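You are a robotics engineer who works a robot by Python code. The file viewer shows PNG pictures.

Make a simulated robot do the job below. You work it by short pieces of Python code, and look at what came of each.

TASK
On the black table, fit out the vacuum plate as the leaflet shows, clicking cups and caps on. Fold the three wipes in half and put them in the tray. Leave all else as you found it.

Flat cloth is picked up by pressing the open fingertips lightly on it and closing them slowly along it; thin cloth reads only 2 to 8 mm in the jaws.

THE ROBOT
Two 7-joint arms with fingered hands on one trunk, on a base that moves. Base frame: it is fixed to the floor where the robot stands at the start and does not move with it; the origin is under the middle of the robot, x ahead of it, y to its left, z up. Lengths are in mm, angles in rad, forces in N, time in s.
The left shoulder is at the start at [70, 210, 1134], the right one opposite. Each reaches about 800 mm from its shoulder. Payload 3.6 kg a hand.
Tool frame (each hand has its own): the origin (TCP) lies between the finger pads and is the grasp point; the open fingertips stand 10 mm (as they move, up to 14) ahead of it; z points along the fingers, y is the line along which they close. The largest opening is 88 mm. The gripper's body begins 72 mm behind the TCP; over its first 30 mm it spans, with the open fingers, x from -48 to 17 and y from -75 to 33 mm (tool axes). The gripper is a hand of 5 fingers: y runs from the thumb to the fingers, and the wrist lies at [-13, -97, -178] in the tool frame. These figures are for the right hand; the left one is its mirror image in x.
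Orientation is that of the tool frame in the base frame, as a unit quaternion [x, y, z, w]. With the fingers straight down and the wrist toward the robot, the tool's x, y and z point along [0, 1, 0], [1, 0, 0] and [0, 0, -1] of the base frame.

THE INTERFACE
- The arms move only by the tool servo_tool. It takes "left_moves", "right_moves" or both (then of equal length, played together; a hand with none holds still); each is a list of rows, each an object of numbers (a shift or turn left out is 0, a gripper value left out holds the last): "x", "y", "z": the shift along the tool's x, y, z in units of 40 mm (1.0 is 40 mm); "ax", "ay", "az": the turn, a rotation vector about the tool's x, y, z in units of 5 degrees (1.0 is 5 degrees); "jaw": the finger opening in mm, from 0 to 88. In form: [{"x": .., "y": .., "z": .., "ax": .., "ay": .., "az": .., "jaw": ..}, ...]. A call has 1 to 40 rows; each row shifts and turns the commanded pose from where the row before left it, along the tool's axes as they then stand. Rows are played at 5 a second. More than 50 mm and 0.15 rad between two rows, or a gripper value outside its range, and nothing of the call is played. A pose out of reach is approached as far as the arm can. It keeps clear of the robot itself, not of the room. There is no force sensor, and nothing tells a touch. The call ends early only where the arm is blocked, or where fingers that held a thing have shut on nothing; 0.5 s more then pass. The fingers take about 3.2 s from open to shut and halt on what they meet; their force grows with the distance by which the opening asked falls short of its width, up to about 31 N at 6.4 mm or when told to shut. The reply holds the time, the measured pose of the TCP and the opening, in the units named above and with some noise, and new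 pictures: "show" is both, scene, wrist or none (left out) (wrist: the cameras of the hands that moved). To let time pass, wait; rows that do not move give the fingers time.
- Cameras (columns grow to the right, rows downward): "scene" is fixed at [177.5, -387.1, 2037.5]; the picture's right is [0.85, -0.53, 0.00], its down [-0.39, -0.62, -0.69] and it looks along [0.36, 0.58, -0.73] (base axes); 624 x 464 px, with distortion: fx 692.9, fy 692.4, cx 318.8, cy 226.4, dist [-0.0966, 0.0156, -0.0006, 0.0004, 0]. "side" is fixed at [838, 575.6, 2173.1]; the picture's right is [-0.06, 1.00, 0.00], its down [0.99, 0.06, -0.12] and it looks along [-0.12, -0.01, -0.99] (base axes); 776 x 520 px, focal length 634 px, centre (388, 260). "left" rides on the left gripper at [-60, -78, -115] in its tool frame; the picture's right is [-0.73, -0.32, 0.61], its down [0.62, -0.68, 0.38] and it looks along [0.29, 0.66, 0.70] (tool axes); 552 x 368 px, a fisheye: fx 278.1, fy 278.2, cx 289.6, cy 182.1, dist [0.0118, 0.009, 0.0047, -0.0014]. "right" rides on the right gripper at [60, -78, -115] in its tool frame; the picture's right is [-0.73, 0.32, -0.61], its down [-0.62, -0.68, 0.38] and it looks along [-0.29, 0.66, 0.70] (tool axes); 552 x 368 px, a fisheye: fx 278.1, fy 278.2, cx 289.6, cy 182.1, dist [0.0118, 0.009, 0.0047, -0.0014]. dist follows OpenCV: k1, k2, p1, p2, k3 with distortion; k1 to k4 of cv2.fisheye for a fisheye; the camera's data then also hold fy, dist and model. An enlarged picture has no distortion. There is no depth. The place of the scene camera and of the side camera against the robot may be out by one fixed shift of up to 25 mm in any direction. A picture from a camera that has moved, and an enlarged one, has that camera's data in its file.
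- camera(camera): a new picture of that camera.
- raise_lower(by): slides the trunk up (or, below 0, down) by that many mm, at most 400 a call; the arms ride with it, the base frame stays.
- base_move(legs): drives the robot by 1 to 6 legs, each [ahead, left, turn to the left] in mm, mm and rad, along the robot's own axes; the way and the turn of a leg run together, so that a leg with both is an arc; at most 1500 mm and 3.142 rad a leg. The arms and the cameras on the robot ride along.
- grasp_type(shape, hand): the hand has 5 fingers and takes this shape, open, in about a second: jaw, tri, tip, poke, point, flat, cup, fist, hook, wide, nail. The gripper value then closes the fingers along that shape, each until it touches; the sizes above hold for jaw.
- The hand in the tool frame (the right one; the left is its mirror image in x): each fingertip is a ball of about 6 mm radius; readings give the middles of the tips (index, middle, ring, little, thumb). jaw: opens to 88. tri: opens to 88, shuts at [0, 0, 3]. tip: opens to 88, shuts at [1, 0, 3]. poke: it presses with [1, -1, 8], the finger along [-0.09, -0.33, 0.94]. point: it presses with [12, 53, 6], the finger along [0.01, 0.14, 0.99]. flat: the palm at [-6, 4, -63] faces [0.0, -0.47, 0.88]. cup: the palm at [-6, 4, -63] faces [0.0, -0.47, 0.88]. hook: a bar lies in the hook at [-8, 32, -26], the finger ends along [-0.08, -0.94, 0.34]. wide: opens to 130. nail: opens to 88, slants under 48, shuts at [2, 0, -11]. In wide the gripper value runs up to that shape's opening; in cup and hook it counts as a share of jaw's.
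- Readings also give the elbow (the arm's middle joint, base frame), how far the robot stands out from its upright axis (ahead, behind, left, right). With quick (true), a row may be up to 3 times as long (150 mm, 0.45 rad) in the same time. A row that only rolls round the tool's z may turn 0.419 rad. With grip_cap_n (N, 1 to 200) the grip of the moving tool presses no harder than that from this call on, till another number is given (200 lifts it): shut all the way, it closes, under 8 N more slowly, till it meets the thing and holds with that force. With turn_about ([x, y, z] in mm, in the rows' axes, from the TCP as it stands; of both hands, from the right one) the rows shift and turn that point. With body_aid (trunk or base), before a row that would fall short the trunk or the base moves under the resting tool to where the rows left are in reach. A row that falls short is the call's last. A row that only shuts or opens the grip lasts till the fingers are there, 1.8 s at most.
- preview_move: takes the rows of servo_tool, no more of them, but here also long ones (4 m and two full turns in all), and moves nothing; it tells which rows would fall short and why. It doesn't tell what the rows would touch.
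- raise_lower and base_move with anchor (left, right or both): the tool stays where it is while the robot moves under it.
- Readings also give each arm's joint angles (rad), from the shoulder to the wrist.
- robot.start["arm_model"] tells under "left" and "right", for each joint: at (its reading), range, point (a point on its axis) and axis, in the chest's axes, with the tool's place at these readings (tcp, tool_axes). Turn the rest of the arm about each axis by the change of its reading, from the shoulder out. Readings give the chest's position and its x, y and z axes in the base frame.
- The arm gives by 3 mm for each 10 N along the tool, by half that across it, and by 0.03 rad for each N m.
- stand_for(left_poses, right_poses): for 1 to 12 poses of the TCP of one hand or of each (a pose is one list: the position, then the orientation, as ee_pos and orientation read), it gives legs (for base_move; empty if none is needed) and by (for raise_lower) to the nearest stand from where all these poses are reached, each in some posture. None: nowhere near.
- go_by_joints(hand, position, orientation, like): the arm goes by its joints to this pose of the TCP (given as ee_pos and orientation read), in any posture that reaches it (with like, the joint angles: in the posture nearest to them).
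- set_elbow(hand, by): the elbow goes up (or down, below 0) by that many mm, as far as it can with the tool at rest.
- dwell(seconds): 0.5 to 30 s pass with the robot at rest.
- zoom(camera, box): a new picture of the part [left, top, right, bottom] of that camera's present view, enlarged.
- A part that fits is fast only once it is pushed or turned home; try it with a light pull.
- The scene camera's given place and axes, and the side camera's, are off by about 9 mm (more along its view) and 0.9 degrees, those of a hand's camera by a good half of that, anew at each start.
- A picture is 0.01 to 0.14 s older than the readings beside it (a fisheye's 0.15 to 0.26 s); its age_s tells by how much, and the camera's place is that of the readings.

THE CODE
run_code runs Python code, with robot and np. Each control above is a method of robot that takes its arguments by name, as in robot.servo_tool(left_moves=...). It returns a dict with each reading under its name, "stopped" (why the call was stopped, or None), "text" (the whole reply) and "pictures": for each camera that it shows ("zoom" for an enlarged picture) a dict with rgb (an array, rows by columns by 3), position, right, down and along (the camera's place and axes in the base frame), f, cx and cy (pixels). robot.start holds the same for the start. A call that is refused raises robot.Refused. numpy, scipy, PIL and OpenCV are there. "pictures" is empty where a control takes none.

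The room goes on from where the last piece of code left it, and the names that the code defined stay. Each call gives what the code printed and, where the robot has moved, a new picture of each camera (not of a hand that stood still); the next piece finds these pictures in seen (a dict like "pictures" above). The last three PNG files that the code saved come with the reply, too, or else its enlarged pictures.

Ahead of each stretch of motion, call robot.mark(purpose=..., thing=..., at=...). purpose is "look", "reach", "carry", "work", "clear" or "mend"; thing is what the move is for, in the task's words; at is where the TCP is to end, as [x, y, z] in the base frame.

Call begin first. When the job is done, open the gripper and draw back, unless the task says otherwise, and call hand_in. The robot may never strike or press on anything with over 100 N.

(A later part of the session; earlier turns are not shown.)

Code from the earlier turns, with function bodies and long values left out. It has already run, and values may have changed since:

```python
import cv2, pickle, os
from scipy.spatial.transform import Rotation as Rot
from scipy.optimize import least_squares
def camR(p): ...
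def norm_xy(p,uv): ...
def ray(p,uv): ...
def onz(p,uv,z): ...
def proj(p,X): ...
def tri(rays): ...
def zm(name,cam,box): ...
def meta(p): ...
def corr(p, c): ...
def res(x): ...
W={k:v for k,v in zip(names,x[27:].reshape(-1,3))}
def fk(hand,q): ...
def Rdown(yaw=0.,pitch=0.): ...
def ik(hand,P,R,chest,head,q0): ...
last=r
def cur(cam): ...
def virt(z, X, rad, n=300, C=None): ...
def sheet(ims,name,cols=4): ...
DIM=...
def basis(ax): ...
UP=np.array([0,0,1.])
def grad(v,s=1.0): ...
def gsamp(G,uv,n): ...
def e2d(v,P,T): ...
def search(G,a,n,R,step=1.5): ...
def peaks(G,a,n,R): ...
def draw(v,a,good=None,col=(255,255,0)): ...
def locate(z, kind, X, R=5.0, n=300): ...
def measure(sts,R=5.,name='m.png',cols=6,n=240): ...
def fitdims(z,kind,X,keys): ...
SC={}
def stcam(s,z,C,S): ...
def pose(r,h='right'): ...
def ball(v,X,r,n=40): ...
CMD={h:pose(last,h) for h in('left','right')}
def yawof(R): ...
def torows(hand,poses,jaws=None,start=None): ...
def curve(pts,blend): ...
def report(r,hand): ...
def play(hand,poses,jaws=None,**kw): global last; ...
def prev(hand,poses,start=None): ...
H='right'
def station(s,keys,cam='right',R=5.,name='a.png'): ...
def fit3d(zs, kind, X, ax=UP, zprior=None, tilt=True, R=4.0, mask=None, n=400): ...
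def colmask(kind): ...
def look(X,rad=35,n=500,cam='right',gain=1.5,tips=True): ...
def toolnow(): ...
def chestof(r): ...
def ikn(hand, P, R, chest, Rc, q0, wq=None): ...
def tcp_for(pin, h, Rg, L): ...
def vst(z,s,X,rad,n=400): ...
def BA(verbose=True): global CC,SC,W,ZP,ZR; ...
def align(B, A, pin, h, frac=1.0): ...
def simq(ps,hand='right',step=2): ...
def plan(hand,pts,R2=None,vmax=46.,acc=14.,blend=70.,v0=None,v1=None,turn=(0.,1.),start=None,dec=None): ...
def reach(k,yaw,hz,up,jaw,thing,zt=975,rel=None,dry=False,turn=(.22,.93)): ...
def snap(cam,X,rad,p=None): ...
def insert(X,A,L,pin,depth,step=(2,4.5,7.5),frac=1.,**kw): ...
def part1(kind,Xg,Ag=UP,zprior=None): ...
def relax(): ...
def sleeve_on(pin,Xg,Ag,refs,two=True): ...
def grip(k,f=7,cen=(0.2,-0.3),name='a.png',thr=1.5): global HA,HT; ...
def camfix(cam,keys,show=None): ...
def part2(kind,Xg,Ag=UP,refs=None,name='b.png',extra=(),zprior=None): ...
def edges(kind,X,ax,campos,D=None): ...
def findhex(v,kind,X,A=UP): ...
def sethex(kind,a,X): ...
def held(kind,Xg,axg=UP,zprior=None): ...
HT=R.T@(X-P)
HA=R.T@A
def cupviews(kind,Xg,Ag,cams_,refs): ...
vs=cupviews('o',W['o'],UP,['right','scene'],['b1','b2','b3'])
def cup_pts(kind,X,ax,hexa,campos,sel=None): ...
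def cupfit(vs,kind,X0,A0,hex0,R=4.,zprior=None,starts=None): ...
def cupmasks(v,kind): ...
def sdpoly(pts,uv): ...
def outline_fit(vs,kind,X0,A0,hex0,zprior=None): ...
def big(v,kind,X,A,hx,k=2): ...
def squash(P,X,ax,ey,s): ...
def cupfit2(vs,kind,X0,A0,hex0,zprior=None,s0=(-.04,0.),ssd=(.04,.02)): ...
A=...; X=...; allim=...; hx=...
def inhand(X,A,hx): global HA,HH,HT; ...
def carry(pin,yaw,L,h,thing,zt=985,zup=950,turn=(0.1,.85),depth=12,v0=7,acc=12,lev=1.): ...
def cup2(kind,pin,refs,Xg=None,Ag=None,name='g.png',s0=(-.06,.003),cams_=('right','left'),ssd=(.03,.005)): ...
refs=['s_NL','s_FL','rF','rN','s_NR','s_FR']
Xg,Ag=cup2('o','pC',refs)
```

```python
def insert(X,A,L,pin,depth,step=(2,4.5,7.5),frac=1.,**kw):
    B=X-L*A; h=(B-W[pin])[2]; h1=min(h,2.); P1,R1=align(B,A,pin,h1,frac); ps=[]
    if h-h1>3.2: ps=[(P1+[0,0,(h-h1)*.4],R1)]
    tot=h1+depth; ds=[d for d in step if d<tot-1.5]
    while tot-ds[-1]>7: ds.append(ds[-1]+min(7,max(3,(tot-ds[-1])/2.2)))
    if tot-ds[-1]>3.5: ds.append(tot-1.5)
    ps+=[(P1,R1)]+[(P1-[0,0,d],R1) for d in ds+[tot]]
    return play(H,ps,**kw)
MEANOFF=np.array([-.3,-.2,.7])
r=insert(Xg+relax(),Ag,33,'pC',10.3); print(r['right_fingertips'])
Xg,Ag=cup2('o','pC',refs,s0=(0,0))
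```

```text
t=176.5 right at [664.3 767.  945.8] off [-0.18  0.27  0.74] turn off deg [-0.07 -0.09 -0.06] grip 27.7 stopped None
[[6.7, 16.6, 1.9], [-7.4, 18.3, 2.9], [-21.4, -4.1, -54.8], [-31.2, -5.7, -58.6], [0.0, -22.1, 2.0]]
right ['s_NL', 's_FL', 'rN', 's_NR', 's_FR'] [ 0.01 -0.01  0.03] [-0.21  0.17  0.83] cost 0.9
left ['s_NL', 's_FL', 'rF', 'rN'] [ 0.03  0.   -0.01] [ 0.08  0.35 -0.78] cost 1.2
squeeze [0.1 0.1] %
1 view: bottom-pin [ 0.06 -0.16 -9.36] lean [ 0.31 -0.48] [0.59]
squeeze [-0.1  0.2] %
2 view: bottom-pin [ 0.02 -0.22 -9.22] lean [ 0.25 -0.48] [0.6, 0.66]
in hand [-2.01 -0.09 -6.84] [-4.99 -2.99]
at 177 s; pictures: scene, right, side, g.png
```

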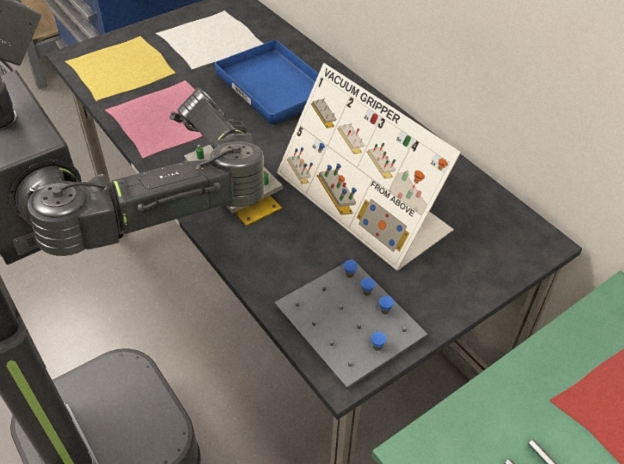

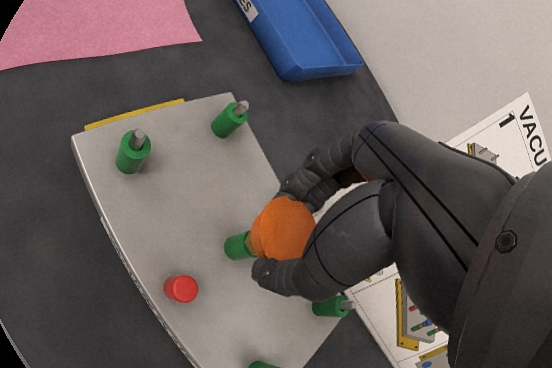

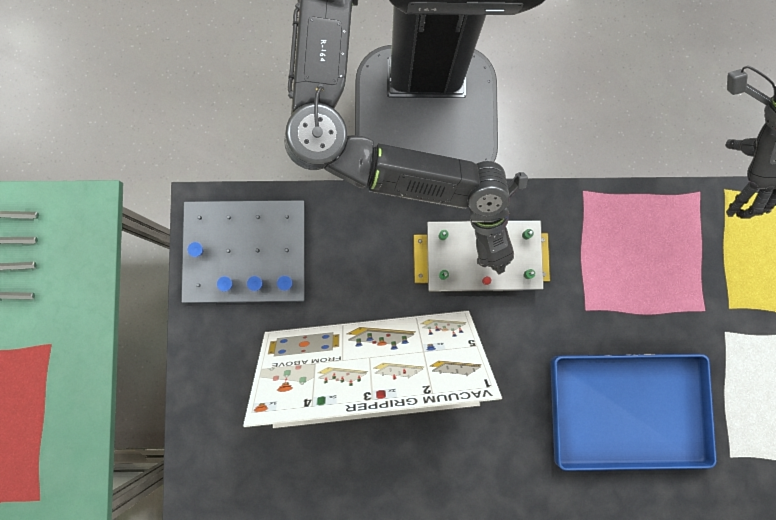

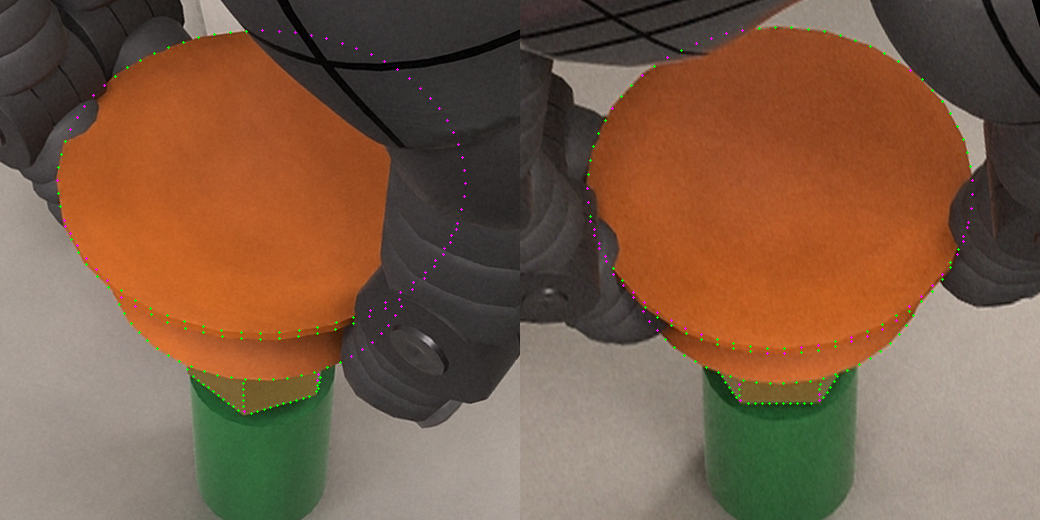

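```python
robot.mark(purpose='work',thing='orange cup',at=list(CMD[H][0]-[0,0,3]))
P,R=CMD[H]
r=play(H,[(P-[0,0,d],R) for d in(1.5,4,6.5,9,11)],grip_cap_n=15); print(r['right_fingertips'])
Xg,Ag=cup2('o','pC',refs,Xg=W['pC']+[0,0,21.5],Ag=UP,s0=(-.02,0))
```

```text
t=178.0 right at [665.4 769.  941.2] off [0.92 2.27 7.14] turn off deg [ 0.4  -0.64 -0.04] grip 26.6 stopped None
[[8.0, 16.4, 2.8], [-8.3, 17.2, 1.5], [-21.4, -4.1, -54.8], [-31.2, -5.7, -58.6], [-0.2, -20.0, 1.7]]
right ['s_NL', 's_FL', 'rN', 's_NR', 's_FR'] [-0.02  0.02  0.04] [ 0.12 -0.2   0.15] cost 0.9
left ['s_NL', 's_FL', 'rF', 'rN'] [ 0.03  0.01 -0.01] [-0.07  0.27 -0.83] cost 1.4
squeeze [-0. -0.] %
1 view: bottom-pin [ -0.04  -0.02 -11.62] lean [2.64 2.49] [0.55]
squeeze [ 0.1 -0.1] %
2 view: bottom-pin [  0.06  -0.03 -11.74] lean [2.63 2.54] [0.55, 0.58]
in hand [-2.04  0.11 -9.61] [-3.41  1.24]
at 178 s; pictures: scene, right, side, g.png
```

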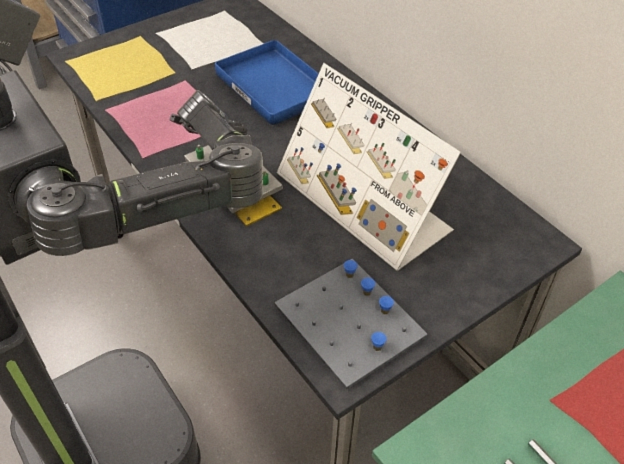

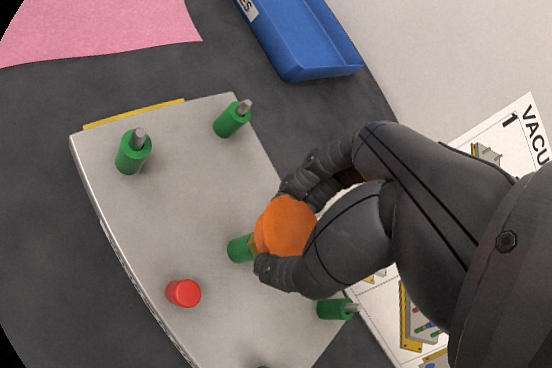

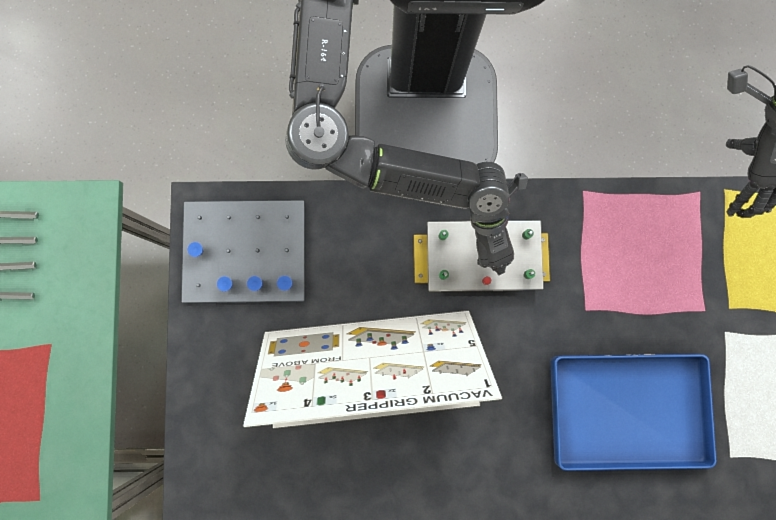

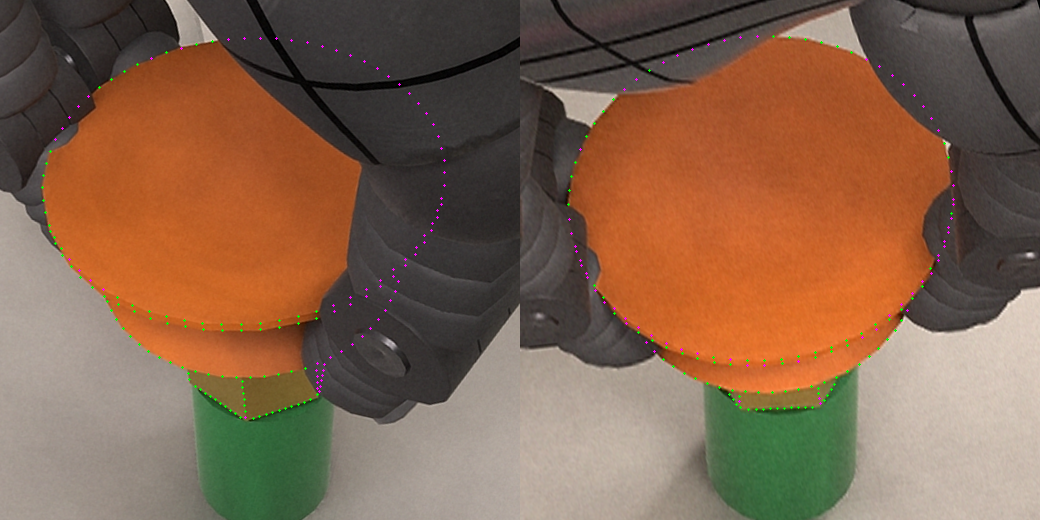

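```python
P0,R=CMD[H]
r=play(H,[(P0+d,R) for d in([-.6,-.9,-.5],[-1.2,-1.7,-1.2])]); print(r['right_fingertips'])
Xg,Ag=cup2('o','pC',refs,Xg=W['pC']+[0,0,21.2],Ag=UP,s0=(0,0),name='a.png')
d=Xg-33*Ag-W['pC']
if d[2]<-11.6 and np.degrees(np.hypot(*Ag[:2]))<2.5:
    zn=pose(last)[0][2]+1.5
    r=play(H,[(np.r_[P0[:2]+[-.6,-.8],P0[2]+3],R),(np.r_[P0[:2],zn-1],R),(np.r_[P0[:2],zn+1.5],R),(np.r_[P0[:2],zn+3],R)],grip_cap_n=7); print(r['right_fingertips'])
    Xg,Ag=cup2('o','pC',refs,Xg=W['pC']+[0,0,21.2],Ag=UP,s0=(0,0))
```

```text
t=178.5 right at [665.2 768.8 941.1] off [1.92 3.77 8.24] turn off deg [ 0.44 -0.8  -0.03] grip 26.8 stopped None
[[8.0, 16.4, 2.8], [-8.3, 17.2, 1.5], [-21.4, -4.1, -54.8], [-31.2, -5.7, -58.6], [-0.1, -19.1, 2.3]]
right ['s_NL', 's_FL', 'rN', 's_NR', 's_FR'] [0.   0.01 0.03] [ 0.22 -0.05  0.14] cost 0.5
left ['s_NL', 's_FL', 'rF', 'rN'] [ 0.03  0.01 -0.01] [-0.21  0.02 -0.7 ] cost 0.9
squeeze [0.3 0.1] %
1 view: bottom-pin [  0.1   -0.03 -11.85] lean [2.57 2.31] [0.54]
squeeze [ 0.1 -0. ] %
2 view: bottom-pin [  0.12  -0.06 -11.86] lean [2.54 2.44] [0.53, 0.61]
in hand [-2.05  0.23 -9.58] [-3.43  1.25]
at 178 s; pictures: scene, side, a.png
```

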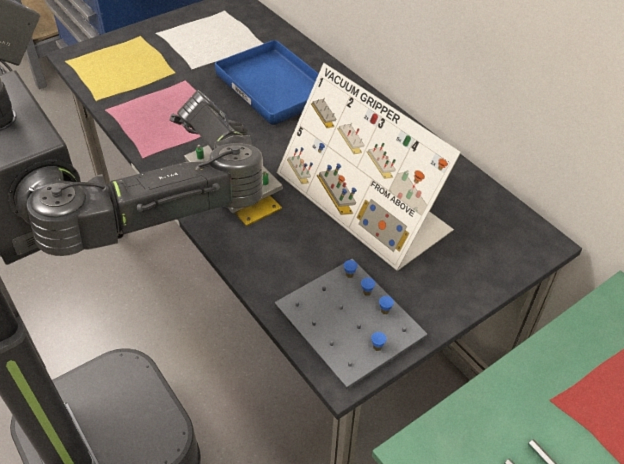

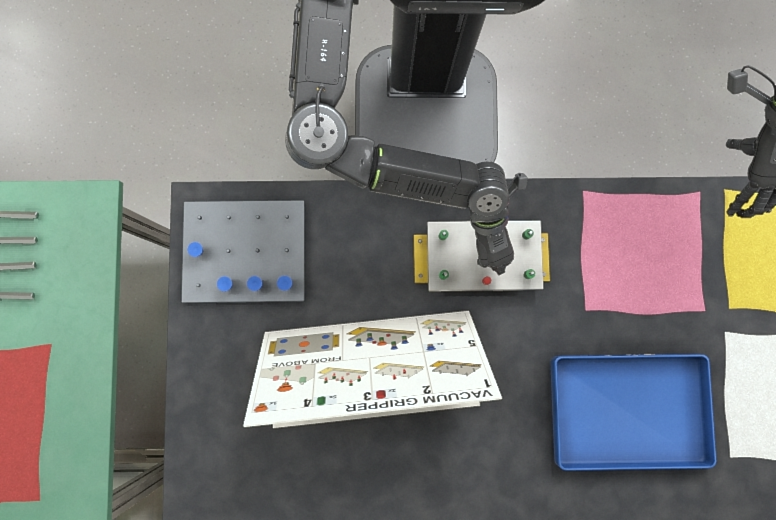

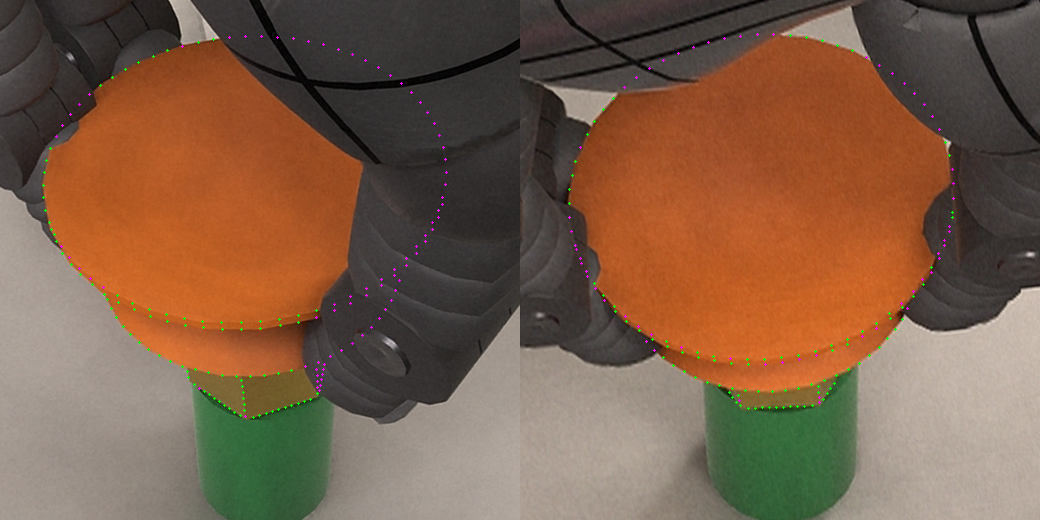

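```python
zn=pose(last)[0][2]+1.5
r=play(H,[(np.r_[P0[:2]+[-.6,-.8],P0[2]+3],R),(np.r_[P0[:2],zn-2.5],R),(np.r_[P0[:2],zn],R),(np.r_[P0[:2],zn+1.8],R),(np.r_[P0[:2],zn+3.2],R)],grip_cap_n=7); print(r['right_fingertips'])
Xg,Ag=cup2('o','pC',refs,Xg=W['pC']+[0,0,21.5],Ag=UP,s0=(0,0))
```

```text
t=179.7 right at [664.5 768.2 943.6] off [ 0.02  1.47 -2.2 ] turn off deg [ 0.06 -0.31 -0.06] grip 26.2 stopped None
[[6.7, 16.9, 3.3], [-7.6, 18.4, 2.9], [-21.4, -4.1, -54.8], [-31.2, -5.7, -58.6], [1.0, -21.5, 1.6]]
right ['s_NL', 's_FL', 'rN', 's_NR', 's_FR'] [ 0.03 -0.04  0.03] [ 0.05 -0.28 -0.11] cost 1.6
left ['s_NL', 's_FL', 'rF', 'rN'] [ 0.03  0.01 -0.01] [-0.15  0.33 -0.63] cost 1.1
squeeze [ 0.3 -0. ] %
1 view: bottom-pin [  0.21   0.03 -11.99] lean [1.3  1.06] [0.57]
squeeze [-0.1 -0. ] %
2 view: bottom-pin [  0.1   -0.02 -11.84] lean [1.3  1.19] [0.55, 0.63]
in hand [-1.92  0.39 -7.59] [-4.03 -1.13]
at 180 s; pictures: scene, side, g.png
```

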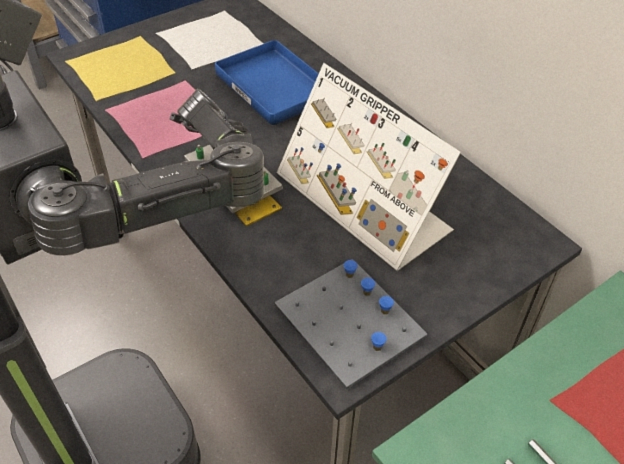

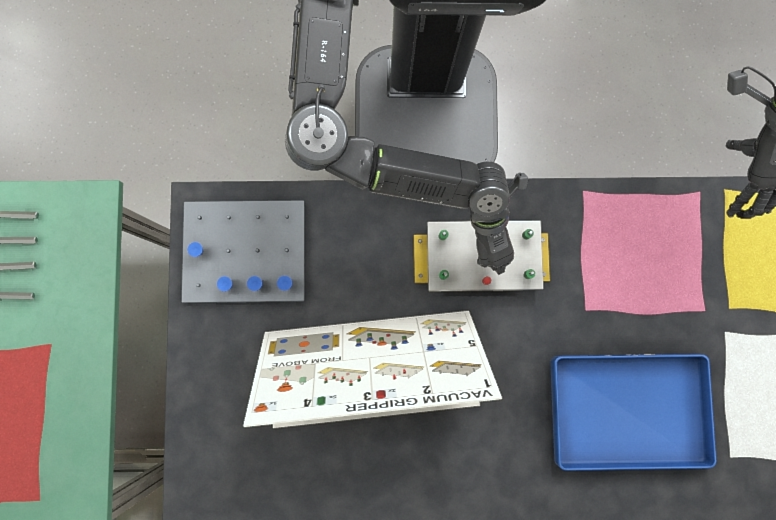

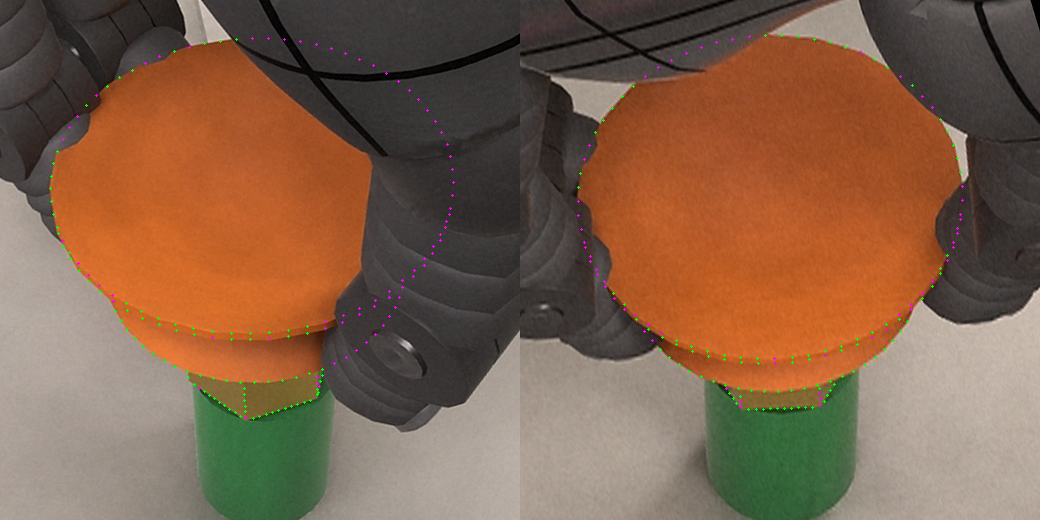

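```python
def cupcheck(kind,pin,hexa=0.,cams_=('scene','side'),name='k.png'):
    c=W[pin]+[0,0,21]; vs=[]
    for cam in cams_:
        rad=DIM[kind]['r']+11; z=snap(cam,c-[0,0,14],rad*1.25); vs.append(virt(z,c-[0,0,14],rad,400))
    X,A,hx,ims,q,sq=cupfit2(vs,kind,c,UP,hexa,s0=(0,0),ssd=(.002,.002)); print(pin,'bottom-pin',X-33*A-W[pin],'lean',np.degrees(A[:2]),q)
    return ims
def cupgrip(k,refs,f=7):
    kind=k[0]; sethex(kind,0.6,W[k])
    P,R=toolnow(); X,A,ims,q=held(kind,W[k],zprior=(W[k][2],0.03)); t=R.T@(X-P); print('seen in tool',t,q); sethex(kind,None,0)
    assert q[0]>0.45 and np.hypot(*t[:2])<3.5
    d=R@np.r_[t[:2]-[.2,-.5],0]; Pc,Rc=CMD[H]; d=d*0.7 if np.linalg.norm(d)>1.7 else d*0
    ps=[(Pc+d,Rc)]*(2 if d.any() else 1)
    r=play(H,ps,[0.]*len(ps),grip_cap_n=f); print(r['right_fingertips'])
    vs=cupviews(kind,W[k],UP,['right'],refs)
    X,A,hx,ims2,q,sq=cupfit2(vs,kind,W[k],UP,0.6,s0=(-.02,0),ssd=(.04,.004)); print('bottom-peg',X-33*A-W[k]+[0,0,33],'lean',np.degrees(A[:2]),q); inhand(X,A,hx)
    return ims+ims2,q[0]>.4 and np.degrees(np.hypot(*A[:2]))<9
hexo=HH+yawof(CMD[H][1])
reach('b4',-0.15,27.5,1020,42,'blue cup',rel=(54,'orange cup'),zt=1000,turn=(.15,.85))
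ims=cupcheck('o','pC',hexo)
ims2,ok=cupgrip('b4',['b3','b2','b1']); print(ok); sheet(ims+ims2,'g.png',4) if False else sheet([cv2.resize(i,(480,480)) for i in ims+ims2],'g.png',4)
```

```text
17 every row is in reach
worst miss 0.0 least margin 0.35 least wrist bend 0.73 end [ 1.54  0.98 -2.07  1.6  -2.34  0.73 -1.82]
t=181.5 right at [664.3 767.1 946.5] off [-0.18  0.37  0.7 ] turn off deg [-0.07 -0.09 -0.06] grip 56.8 stopped None
t=185.8 right at [744.6 367.9 882.2] off [-0.7  -0.6   0.91] turn off deg [-0.1  -0.24 -0.  ] grip 42.2 stopped None
[1.382, 1.025, -1.827, 1.62, -2.372, 0.812, -1.913] [149.4, 666.5, 1222.2]
part in tool [ 0.46  0.43 -4.72] [[6.9, 27.6, 3.0], [-7.1, 27.4, 3.0], [-20.4, -6.4, -45.9], [-30.7, -7.4, -52.0], [0.2, -27.4, 3.3]]
squeeze [-0.1  0.1] %
pC bottom-pin [  0.04   0.03 -11.78] lean [-0.03  0.07] [0.9, 0.93]
seen in tool [ 1.14  0.69 -4.51] [0.84]
t=187.7 right at [744.8 369.1 881.6] off [-0.5   0.6   0.31] turn off deg [-0.1  -0.24 -0.  ] grip 17.6 stopped None
[[7.5, 13.8, 2.7], [-7.0, 14.4, 2.5], [-19.7, -5.7, -50.1], [-30.0, -7.3, -56.5], [0.5, -14.1, 2.1]]
right ['b2', 'b1'] [-0.01  0.   -0.01] [-0.37 -0.16  0.29] cost 0.2
squeeze [-0. -0.] %
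bottom-peg [-0.07  0.72  3.22] lean [ 2.07 -1.59] [0.44]
in hand [-0.39  1.75 -8.19] [-1.28  2.4 ]
True
at 188 s; pictures: scene, right, side, g.png
```

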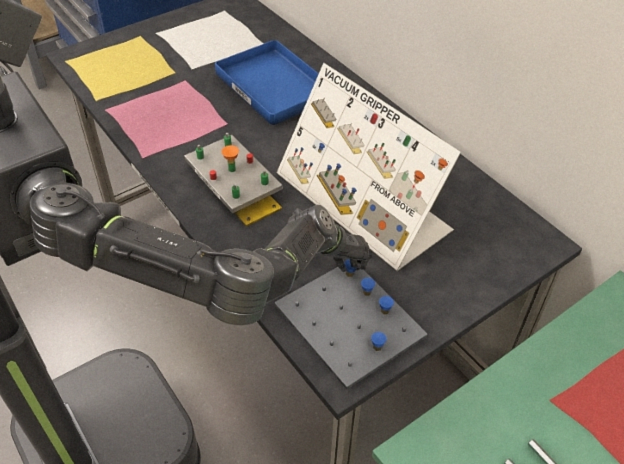

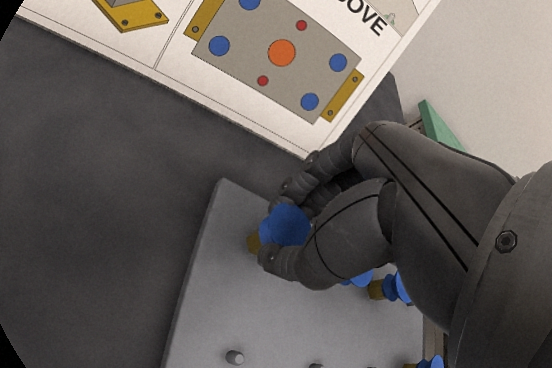

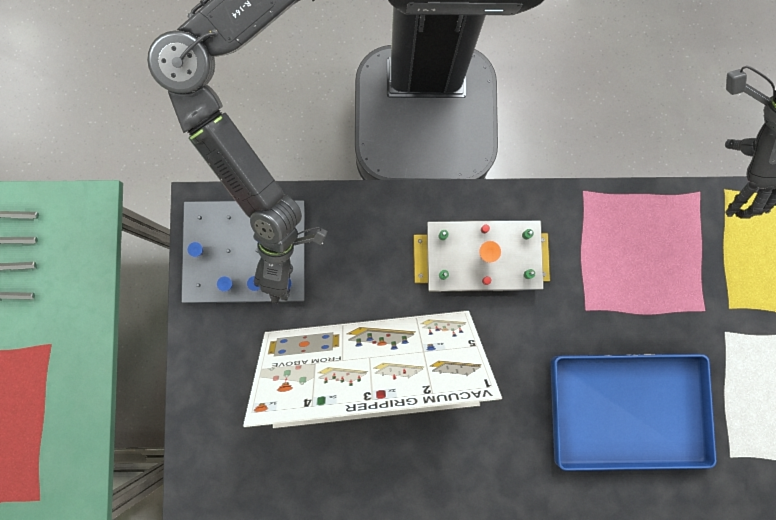

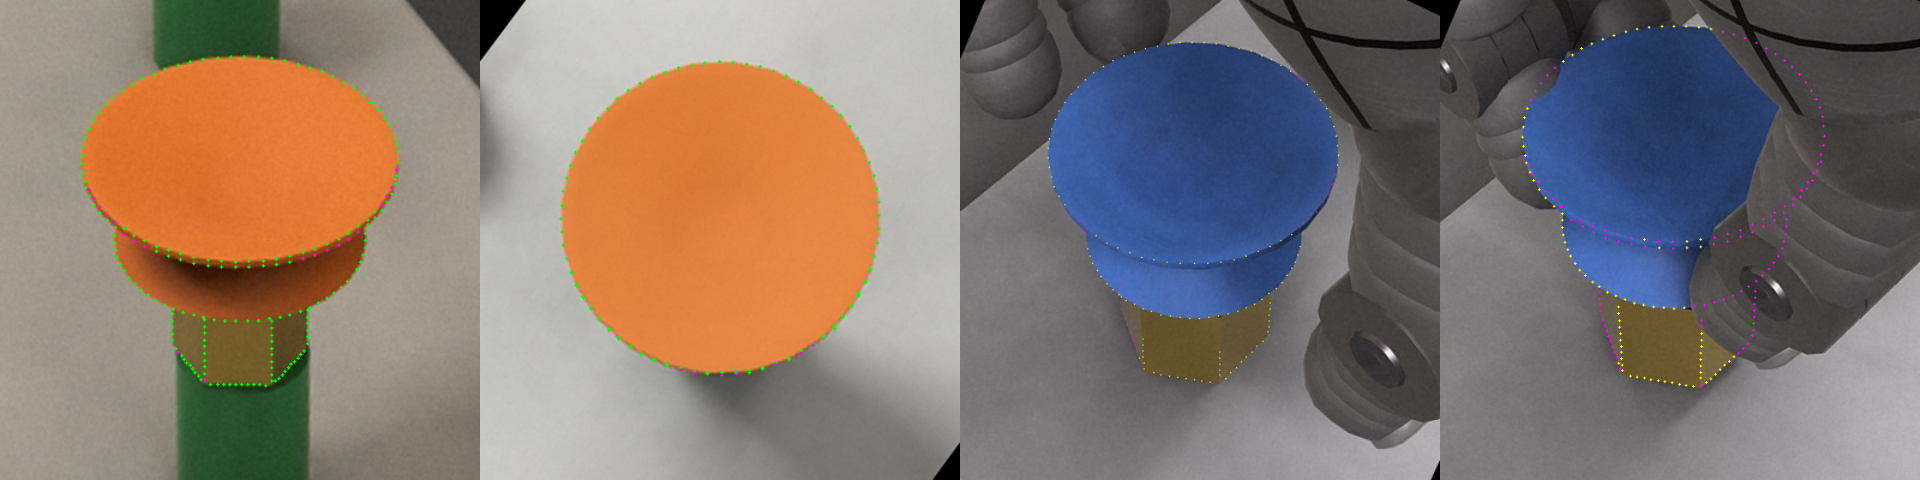

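```python
W['oC']=W['pC']+[0,0,21.2]; DIM['o']['hex']=None; DIM['b']['hex']=None
carry('pFL',0.5,33,6,'blue cup',zt=1018,zup=965,turn=(.12,.85),v0=4,acc=10)
refs=['s_NL','oC','rF','rN','s_NR','s_FR']
Xg,Ag=cup2('b','pFL',refs,s0=(0,0))
```

```text
19 every row is in reach
worst miss 0.0 least margin 0.35 least wrist bend 0.82 end [ 1.51 -0.06 -1.79  1.27 -2.21  0.99 -2.  ]
t=192.1 right at [695.8 854.9 960.4] off [-0.99  1.35 -0.07] turn off deg [-0.01  0.05 -0.14] grip 17.6 stopped None
[[7.5, 13.8, 2.7], [-7.0, 14.4, 2.5], [-21.8, -4.2, -54.8], [-31.0, -4.6, -58.5], [-0.6, -12.9, 1.9]] [1.393, -0.031, -1.623, 1.293, -2.335, 1.1, -2.079] [149.7, 668.5, 1223.4]
right ['s_NL', 'rF', 's_FR'] [-0.02  0.01  0.01] [-0.07  0.35  0.2 ] cost 0.5
left ['s_NL'] [0.03 0.01 0.  ] [-0.25  0.68 -0.29] cost 0.6
squeeze [-0.4 -0. ] %
1 view: bottom-pin [-1.86  1.57  6.5 ] lean [ 0.2  -0.16] [0.54]
squeeze [0.3 0.7] %
2 view: bottom-pin [-1.19  1.41  5.76] lean [ 0.35 -0.12] [0.51, 0.7]
in hand [-0.88  1.96 -7.87] [-1.6   2.41]
at 192 s; pictures: scene, right, side, g.png
```

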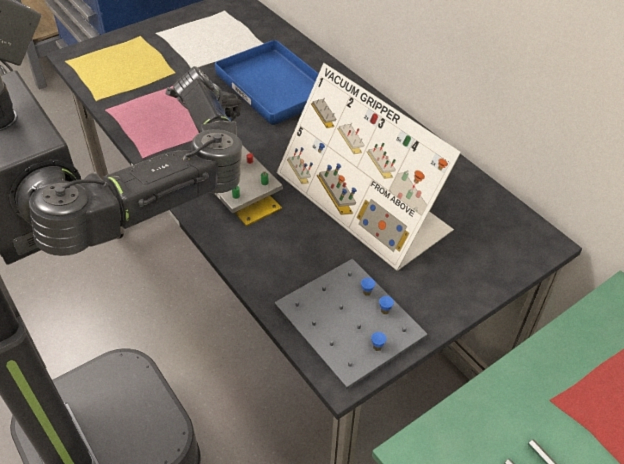

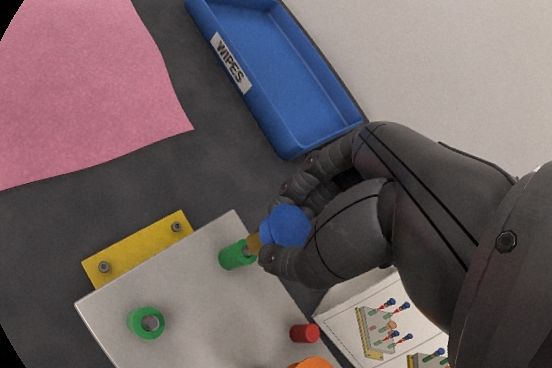

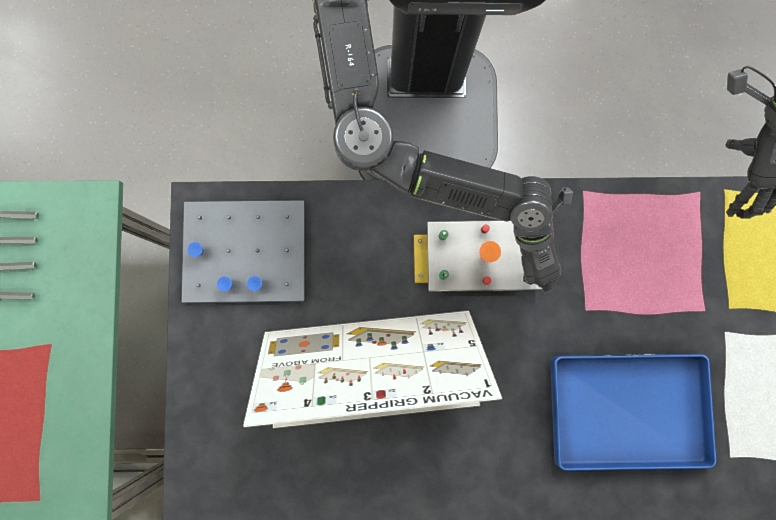

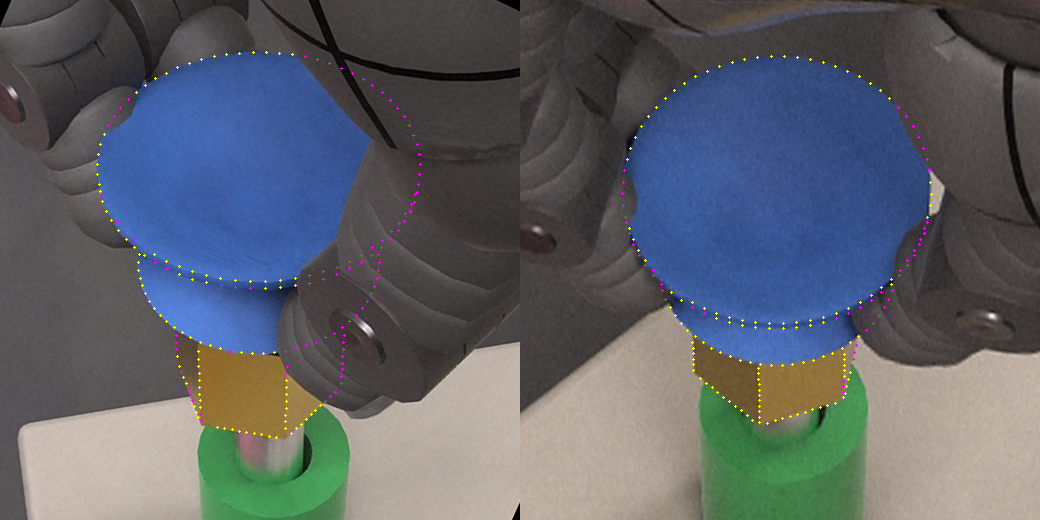

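```python
def cup_on(kind,pin,Xg,Ag,refs,thing,f=13):
    global P0
    r=insert(Xg+relax(),Ag,33,pin,9.5)
    X,A=cup2(kind,pin,refs,s0=(0,0),name='a.png'); d=X-33*A-W[pin]
    if not(d[2]<-7.5 and np.hypot(*d[:2])<1.3): return False
    P0,R=CMD[H]; tot=11.8+d[2]+8.3; lat=-(X-W[pin])*[1,1,0]*.5+np.array([-.7,-1.3,0])
    robot.mark(purpose='work',thing=thing,at=list(P0-[0,0,3]))
    r=play(H,[(P0-[0,0,tot*u]+lat*max(0,u-.25)/.75,R) for u in(.15,.35,.58,.8,1,1)],grip_cap_n=f); print(r['right_fingertips'])
    X,A=cup2(kind,pin,refs,Xg=W[pin]+[0,0,21.5],Ag=UP,s0=(0,0)); return X,A
res_=cup_on('b','pFL',Xg+[-.2,0,.2],Ag,refs,'blue cup')
```

```text
t=194.5 right at [697.5 854.1 945.1] off [-0.19  1.14  0.47] turn off deg [ 0.07 -0.11 -0.14] grip 17.6 stopped None
right ['s_NL', 'rF', 's_FR'] [-0.01  0.   -0.01] [0.1  0.25 0.01] cost 0.2
left ['s_NL'] [0.02 0.01 0.  ] [-0.16  0.42 -0.18] cost 0.3
squeeze [-0.2  0. ] %
1 view: bottom-pin [ 0.18  0.31 -8.99] lean [-0.35  0.51] [0.5]
squeeze [0.1 0.1] %
2 view: bottom-pin [ 0.46  0.29 -9.31] lean [-0.35  0.58] [0.5, 0.71]
in hand [-0.56  1.57 -8.33] [-0.85  2.72]
t=195.8 right at [696.7 853.1 941.8] off [-0.16  1.75  7.96] turn off deg [ 0.29 -0.64  0.02] grip 17.6 stopped None
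[[7.5, 12.7, 2.8], [-9.1, 14.4, 1.9], [-21.8, -4.2, -54.8], [-31.0, -4.6, -58.5], [0.5, -12.3, 2.0]]
right ['s_NL', 'rF', 's_FR'] [-0.03  0.01 -0.03] [0.35 0.33 0.47] cost 1.5
left ['s_NL'] [0.02 0.01 0.  ] [-0.16  0.48 -0.2 ] cost 0.3
squeeze [-0.2  0.1] %
1 view: bottom-pin [  0.21  -0.19 -10.57] lean [-0.44 -0.23] [0.48]
squeeze [ 0.2 -0. ] %
2 view: bottom-pin [  0.46  -0.18 -10.9 ] lean [-0.36 -0.12] [0.48, 0.64]
in hand [-0.68  2.36 -9.6 ] [-1.47  2.85]
at 196 s; pictures: scene, right, side, a.png, g.png
```

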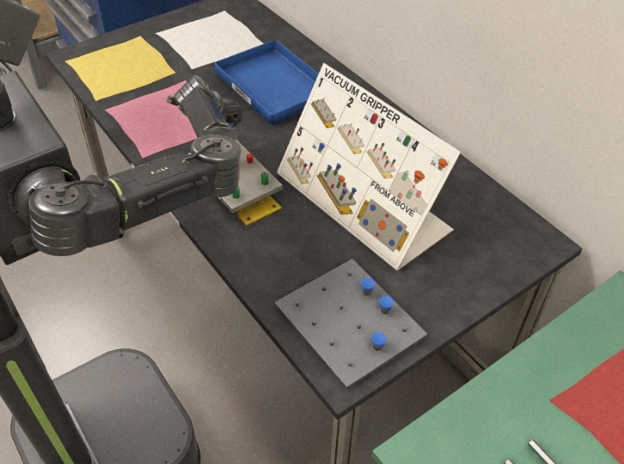

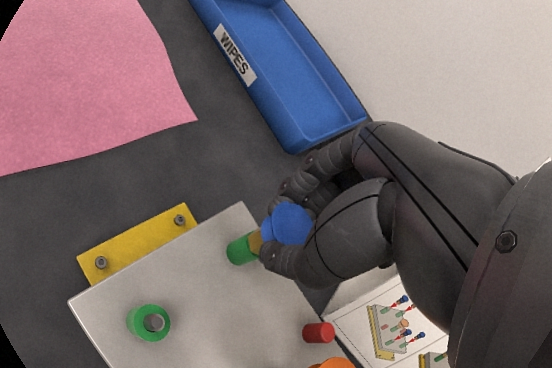

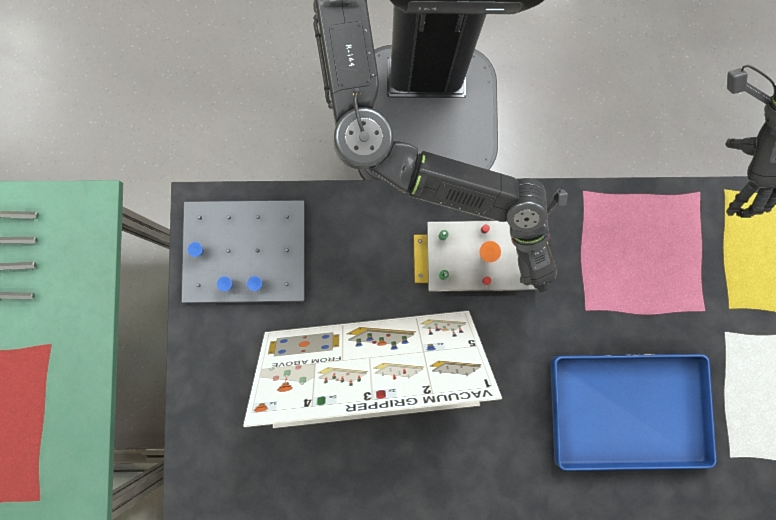

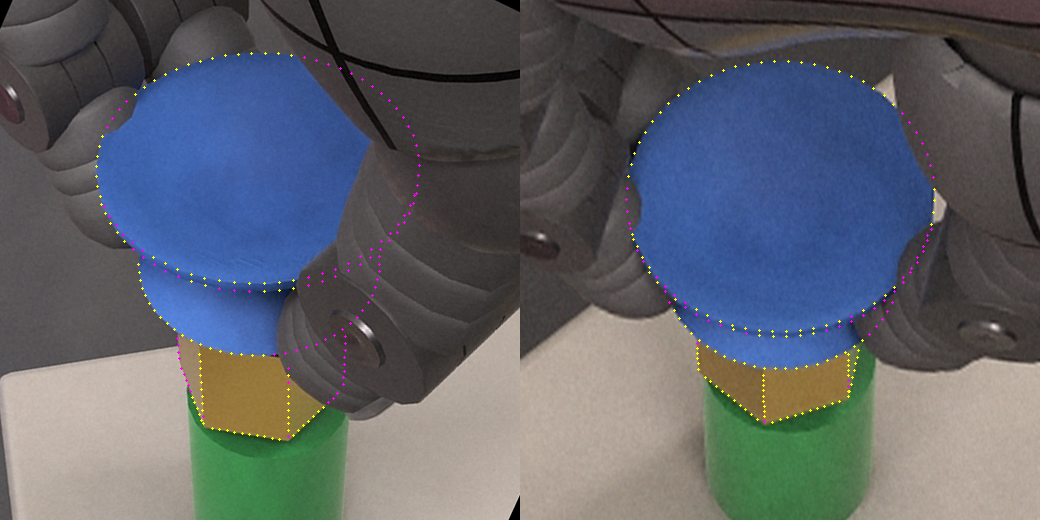

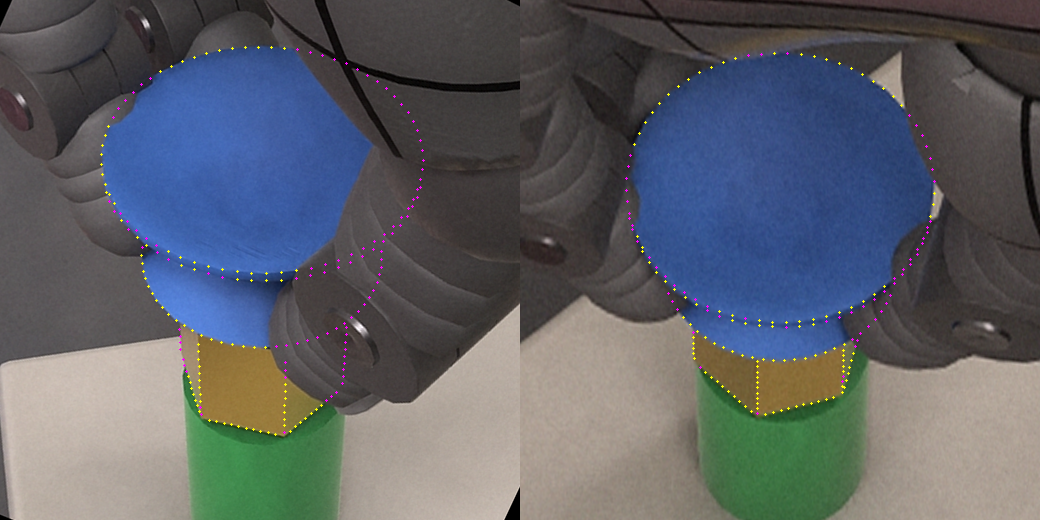

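```python
P,R=CMD[H]
r=play(H,[(P+d,R) for d in([0,-.2,-1.5],[-.1,-.4,-3],[-.1,-.4,-3.2])]); print(r['right_fingertips'])
Xg,Ag=cup2('b','pFL',refs,Xg=W['pFL']+[0,0,21.5],Ag=UP,s0=(0,0))
```

```text
t=196.7 right at [696.4 853.2 940.6] off [-0.36  2.25  9.96] turn off deg [ 0.28 -0.64  0.12] grip 18.7 stopped None
[[7.6, 14.3, 2.8], [-7.8, 13.9, 2.6], [-21.8, -4.2, -54.8], [-31.0, -4.6, -58.5], [0.7, -11.0, 1.4]]
right ['s_NL', 'rF', 's_FR'] [-0.01  0.    0.01] [ 0.21  0.05 -0.04] cost 0.2
left ['s_NL'] [0.02 0.01 0.  ] [-0.23  0.51 -0.23] cost 0.4
squeeze [0.2 0.1] %
1 view: bottom-pin [  0.1   -0.   -11.79] lean [ 0.01 -0.03] [0.49]
squeeze [-0.  0.] %
2 view: bottom-pin [  0.09   0.   -11.75] lean [-0.05  0.03] [0.49, 0.66]
in hand [ -0.6    2.81 -10.3 ] [-1.52  3.26]
at 197 s; pictures: scene, side, g.png
```

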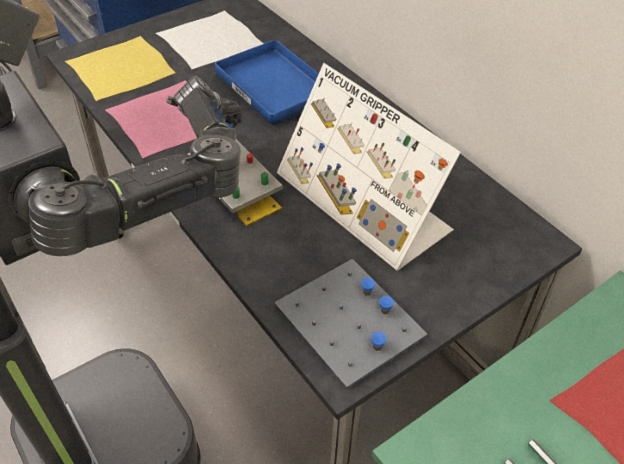

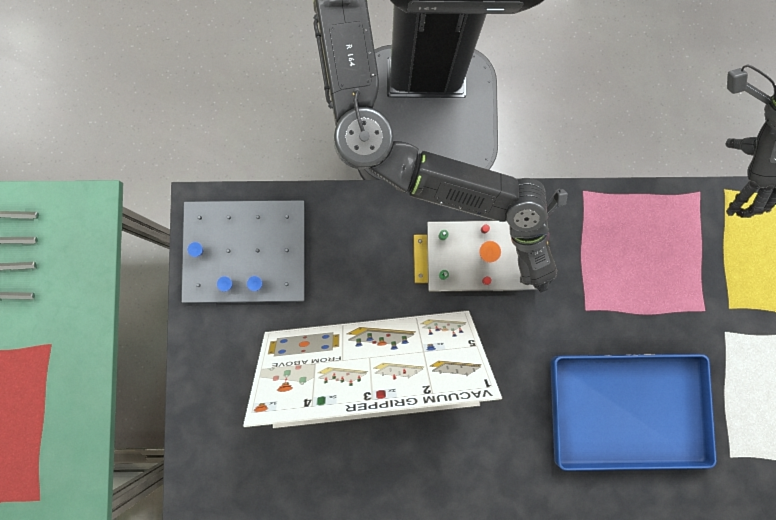

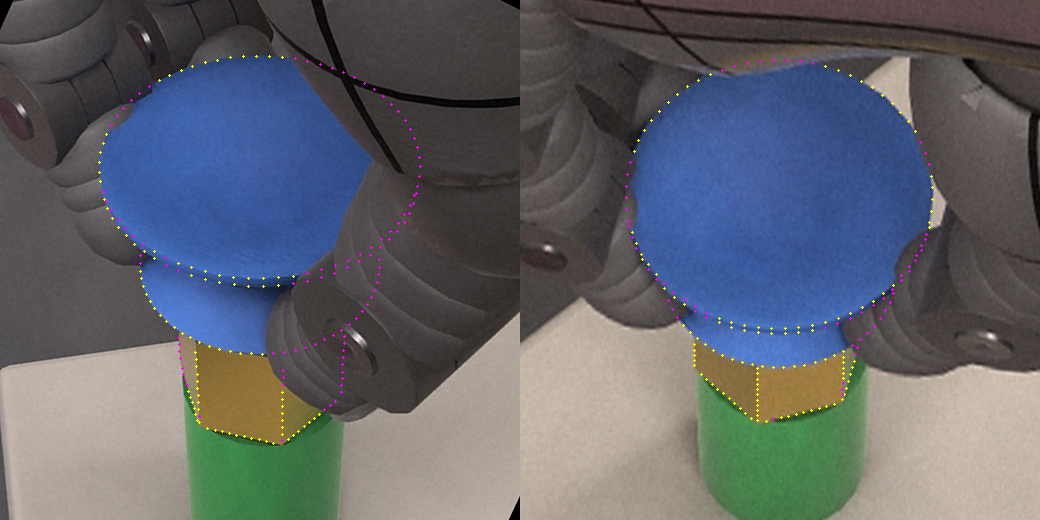

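```python
def pull(kind,pin,refs):
    global hexo
    zn=pose(last)[0][2]+1.5; P,R=CMD[H]
    r=play(H,[(np.r_[(P[:2]+P0[:2])/2,P[2]+4],R),(np.r_[P0[:2],zn-2.5],R),(np.r_[P0[:2],zn],R),(np.r_[P0[:2],zn+1.8],R),(np.r_[P0[:2],zn+3.],R)],grip_cap_n=7)
    off=pose(last)[0][2]-CMD[H][0][2]
    X,A=cup2(kind,pin,refs,Xg=W[pin]+[0,0,21.5],Ag=UP,s0=(0,0),name='a.png'); d=X-33*A-W[pin]; hexo=HH+yawof(R)
    return d[2]<-11.3 and off<-0.8
ok=pull('b','pFL',refs); print('holds',ok)
if ok:
    W['b_FL']=W['pFL']+[0,0,21.2]
    reach('b3',-0.25,27.5,1020,42,'blue cup',rel=(42,'blue cup'),zt=1000,turn=(.15,.85))
    ims=cupcheck('b','pFL',hexo)
    ims2,ok=cupgrip('b3',['b2','b1']); print(ok); sheet([cv2.resize(i,(480,480)) for i in ims+ims2],'k.png',4)
    if ok:
        carry('pNL',0.55,33,6,'blue cup',zt=1018,zup=965,turn=(.12,.85),v0=4,acc=10)
        refs=['b_FL','oC','rF','rN','s_NR','s_FR']
        Xg,Ag=cup2('b','pNL',refs,s0=(0,0))
```

```text
t=197.8 right at [697.3 853.8 942.4] off [-0.39  0.84 -2.7 ] turn off deg [ 0.07 -0.11 -0.14] grip 16.9 stopped None
right ['s_NL', 'rF', 's_FR'] [ 0.  0. -0.] [-0.1  -0.07 -0.32] cost 0.1
left ['s_NL'] [0.02 0.01 0.  ] [-0.24  0.38 -0.19] cost 0.3
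squeeze [-0.2  0.2] %
1 view: bottom-pin [  0.     0.   -11.65] lean [0.08 0.04] [0.51]
squeeze [0.  0.1] %
2 view: bottom-pin [  0.15   0.01 -11.8 ] lean [0.03 0.06] [0.5, 0.66]
in hand [-0.47  1.94 -8.77] [-1.54  2.75]
holds True
20 every row is in reach
worst miss 0.0 least margin 0.35 least wrist bend 0.71 end [ 1.48  1.05 -1.98  1.51 -2.28  0.71 -1.92]
t=199.6 right at [697.1 854.  945.7] off [-0.59  1.04  0.6 ] turn off deg [ 0.11 -0.27 -0.14] grip 41.8 stopped None
t=204.5 right at [748.6 308.6 882.5] off [-1.18 -0.09  1.21] turn off deg [ 0.16 -0.02 -0.22] grip 41.8 stopped None
[1.203, 1.094, -1.583, 1.527, -2.337, 0.826, -2.042] [149.3, 666.3, 1224.2]
part in tool [ 0.18  0.69 -4.49] [[6.6, 26.3, 2.8], [-7.2, 27.2, 2.4], [-21.3, -6.0, -46.9], [-31.2, -7.2, -51.3], [0.1, -27.6, 2.9]]
squeeze [0.2 0.1] %
pFL bottom-pin [ -2.47  22.11 -12.1 ] lean [  2.98 -35.8 ] [0.2, 0.25]
seen in tool [ 0.91  0.97 -4.49] [0.82]
t=206.4 right at [749.3 309.  882.5] off [-0.48  0.31  1.21] turn off deg [ 0.07 -0.09 -0.22] grip 18.3 stopped None
[[7.4, 13.0, 2.7], [-8.6, 13.7, 2.6], [-21.1, -5.8, -51.6], [-30.1, -7.3, -55.8], [0.7, -13.6, 1.7]]
right ['b1'] [-0.01  0.01 -0.01] [-0.71 -0.28  0.48] cost 0.7
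squeeze [ 0.1 -0.1] %
bottom-peg [-0.54  0.53  3.95] lean [ 1.52 -2.44] [0.48]
in hand [-0.68  1.36 -7.97] [-1.81  2.04]
True
20 every row is in reach
worst miss 0.0 least margin 0.34 least wrist bend 0.86 end [ 1.64 -0.03 -1.93  1.61 -2.24  1.04 -1.7 ]
t=211.4 right at [616.3 849.5 961.5] off [-0.98  1.54  0.84] turn off deg [ 0.05  0.04 -0.08] grip 16.5 stopped None
[[8.1, 12.9, 3.7], [-7.7, 13.2, 2.4], [-21.2, -4.2, -55.5], [-31.2, -5.0, -59.4], [0.0, -14.8, 2.0]] [1.524, 0.012, -1.792, 1.628, -2.323, 1.152, -1.791] [149.5, 668.5, 1222.8]
right ['oC', 'rN', 's_NR', 's_FR'] [-0.03 -0.01  0.04] [ 0.27  0.17 -0.08] cost 0.9
left ['b_FL', 'rF', 's_FR'] [0.03 0.01 0.01] [-0.07  0.13 -0.63] cost 0.5
squeeze [-0.  0.] %
1 view: bottom-pin [-2.37  0.84  6.72] lean [0.97 0.43] [0.56]
squeeze [-0.2  0.1] %
2 view: bottom-pin [-2.52  0.85  6.93] lean [0.91 0.38] [0.57, 0.64]
in hand [-0.73  0.44 -8.3 ] [-1.97  2.85]
at 211 s; pictures: scene, right, side, a.png, k.png, g.png
```

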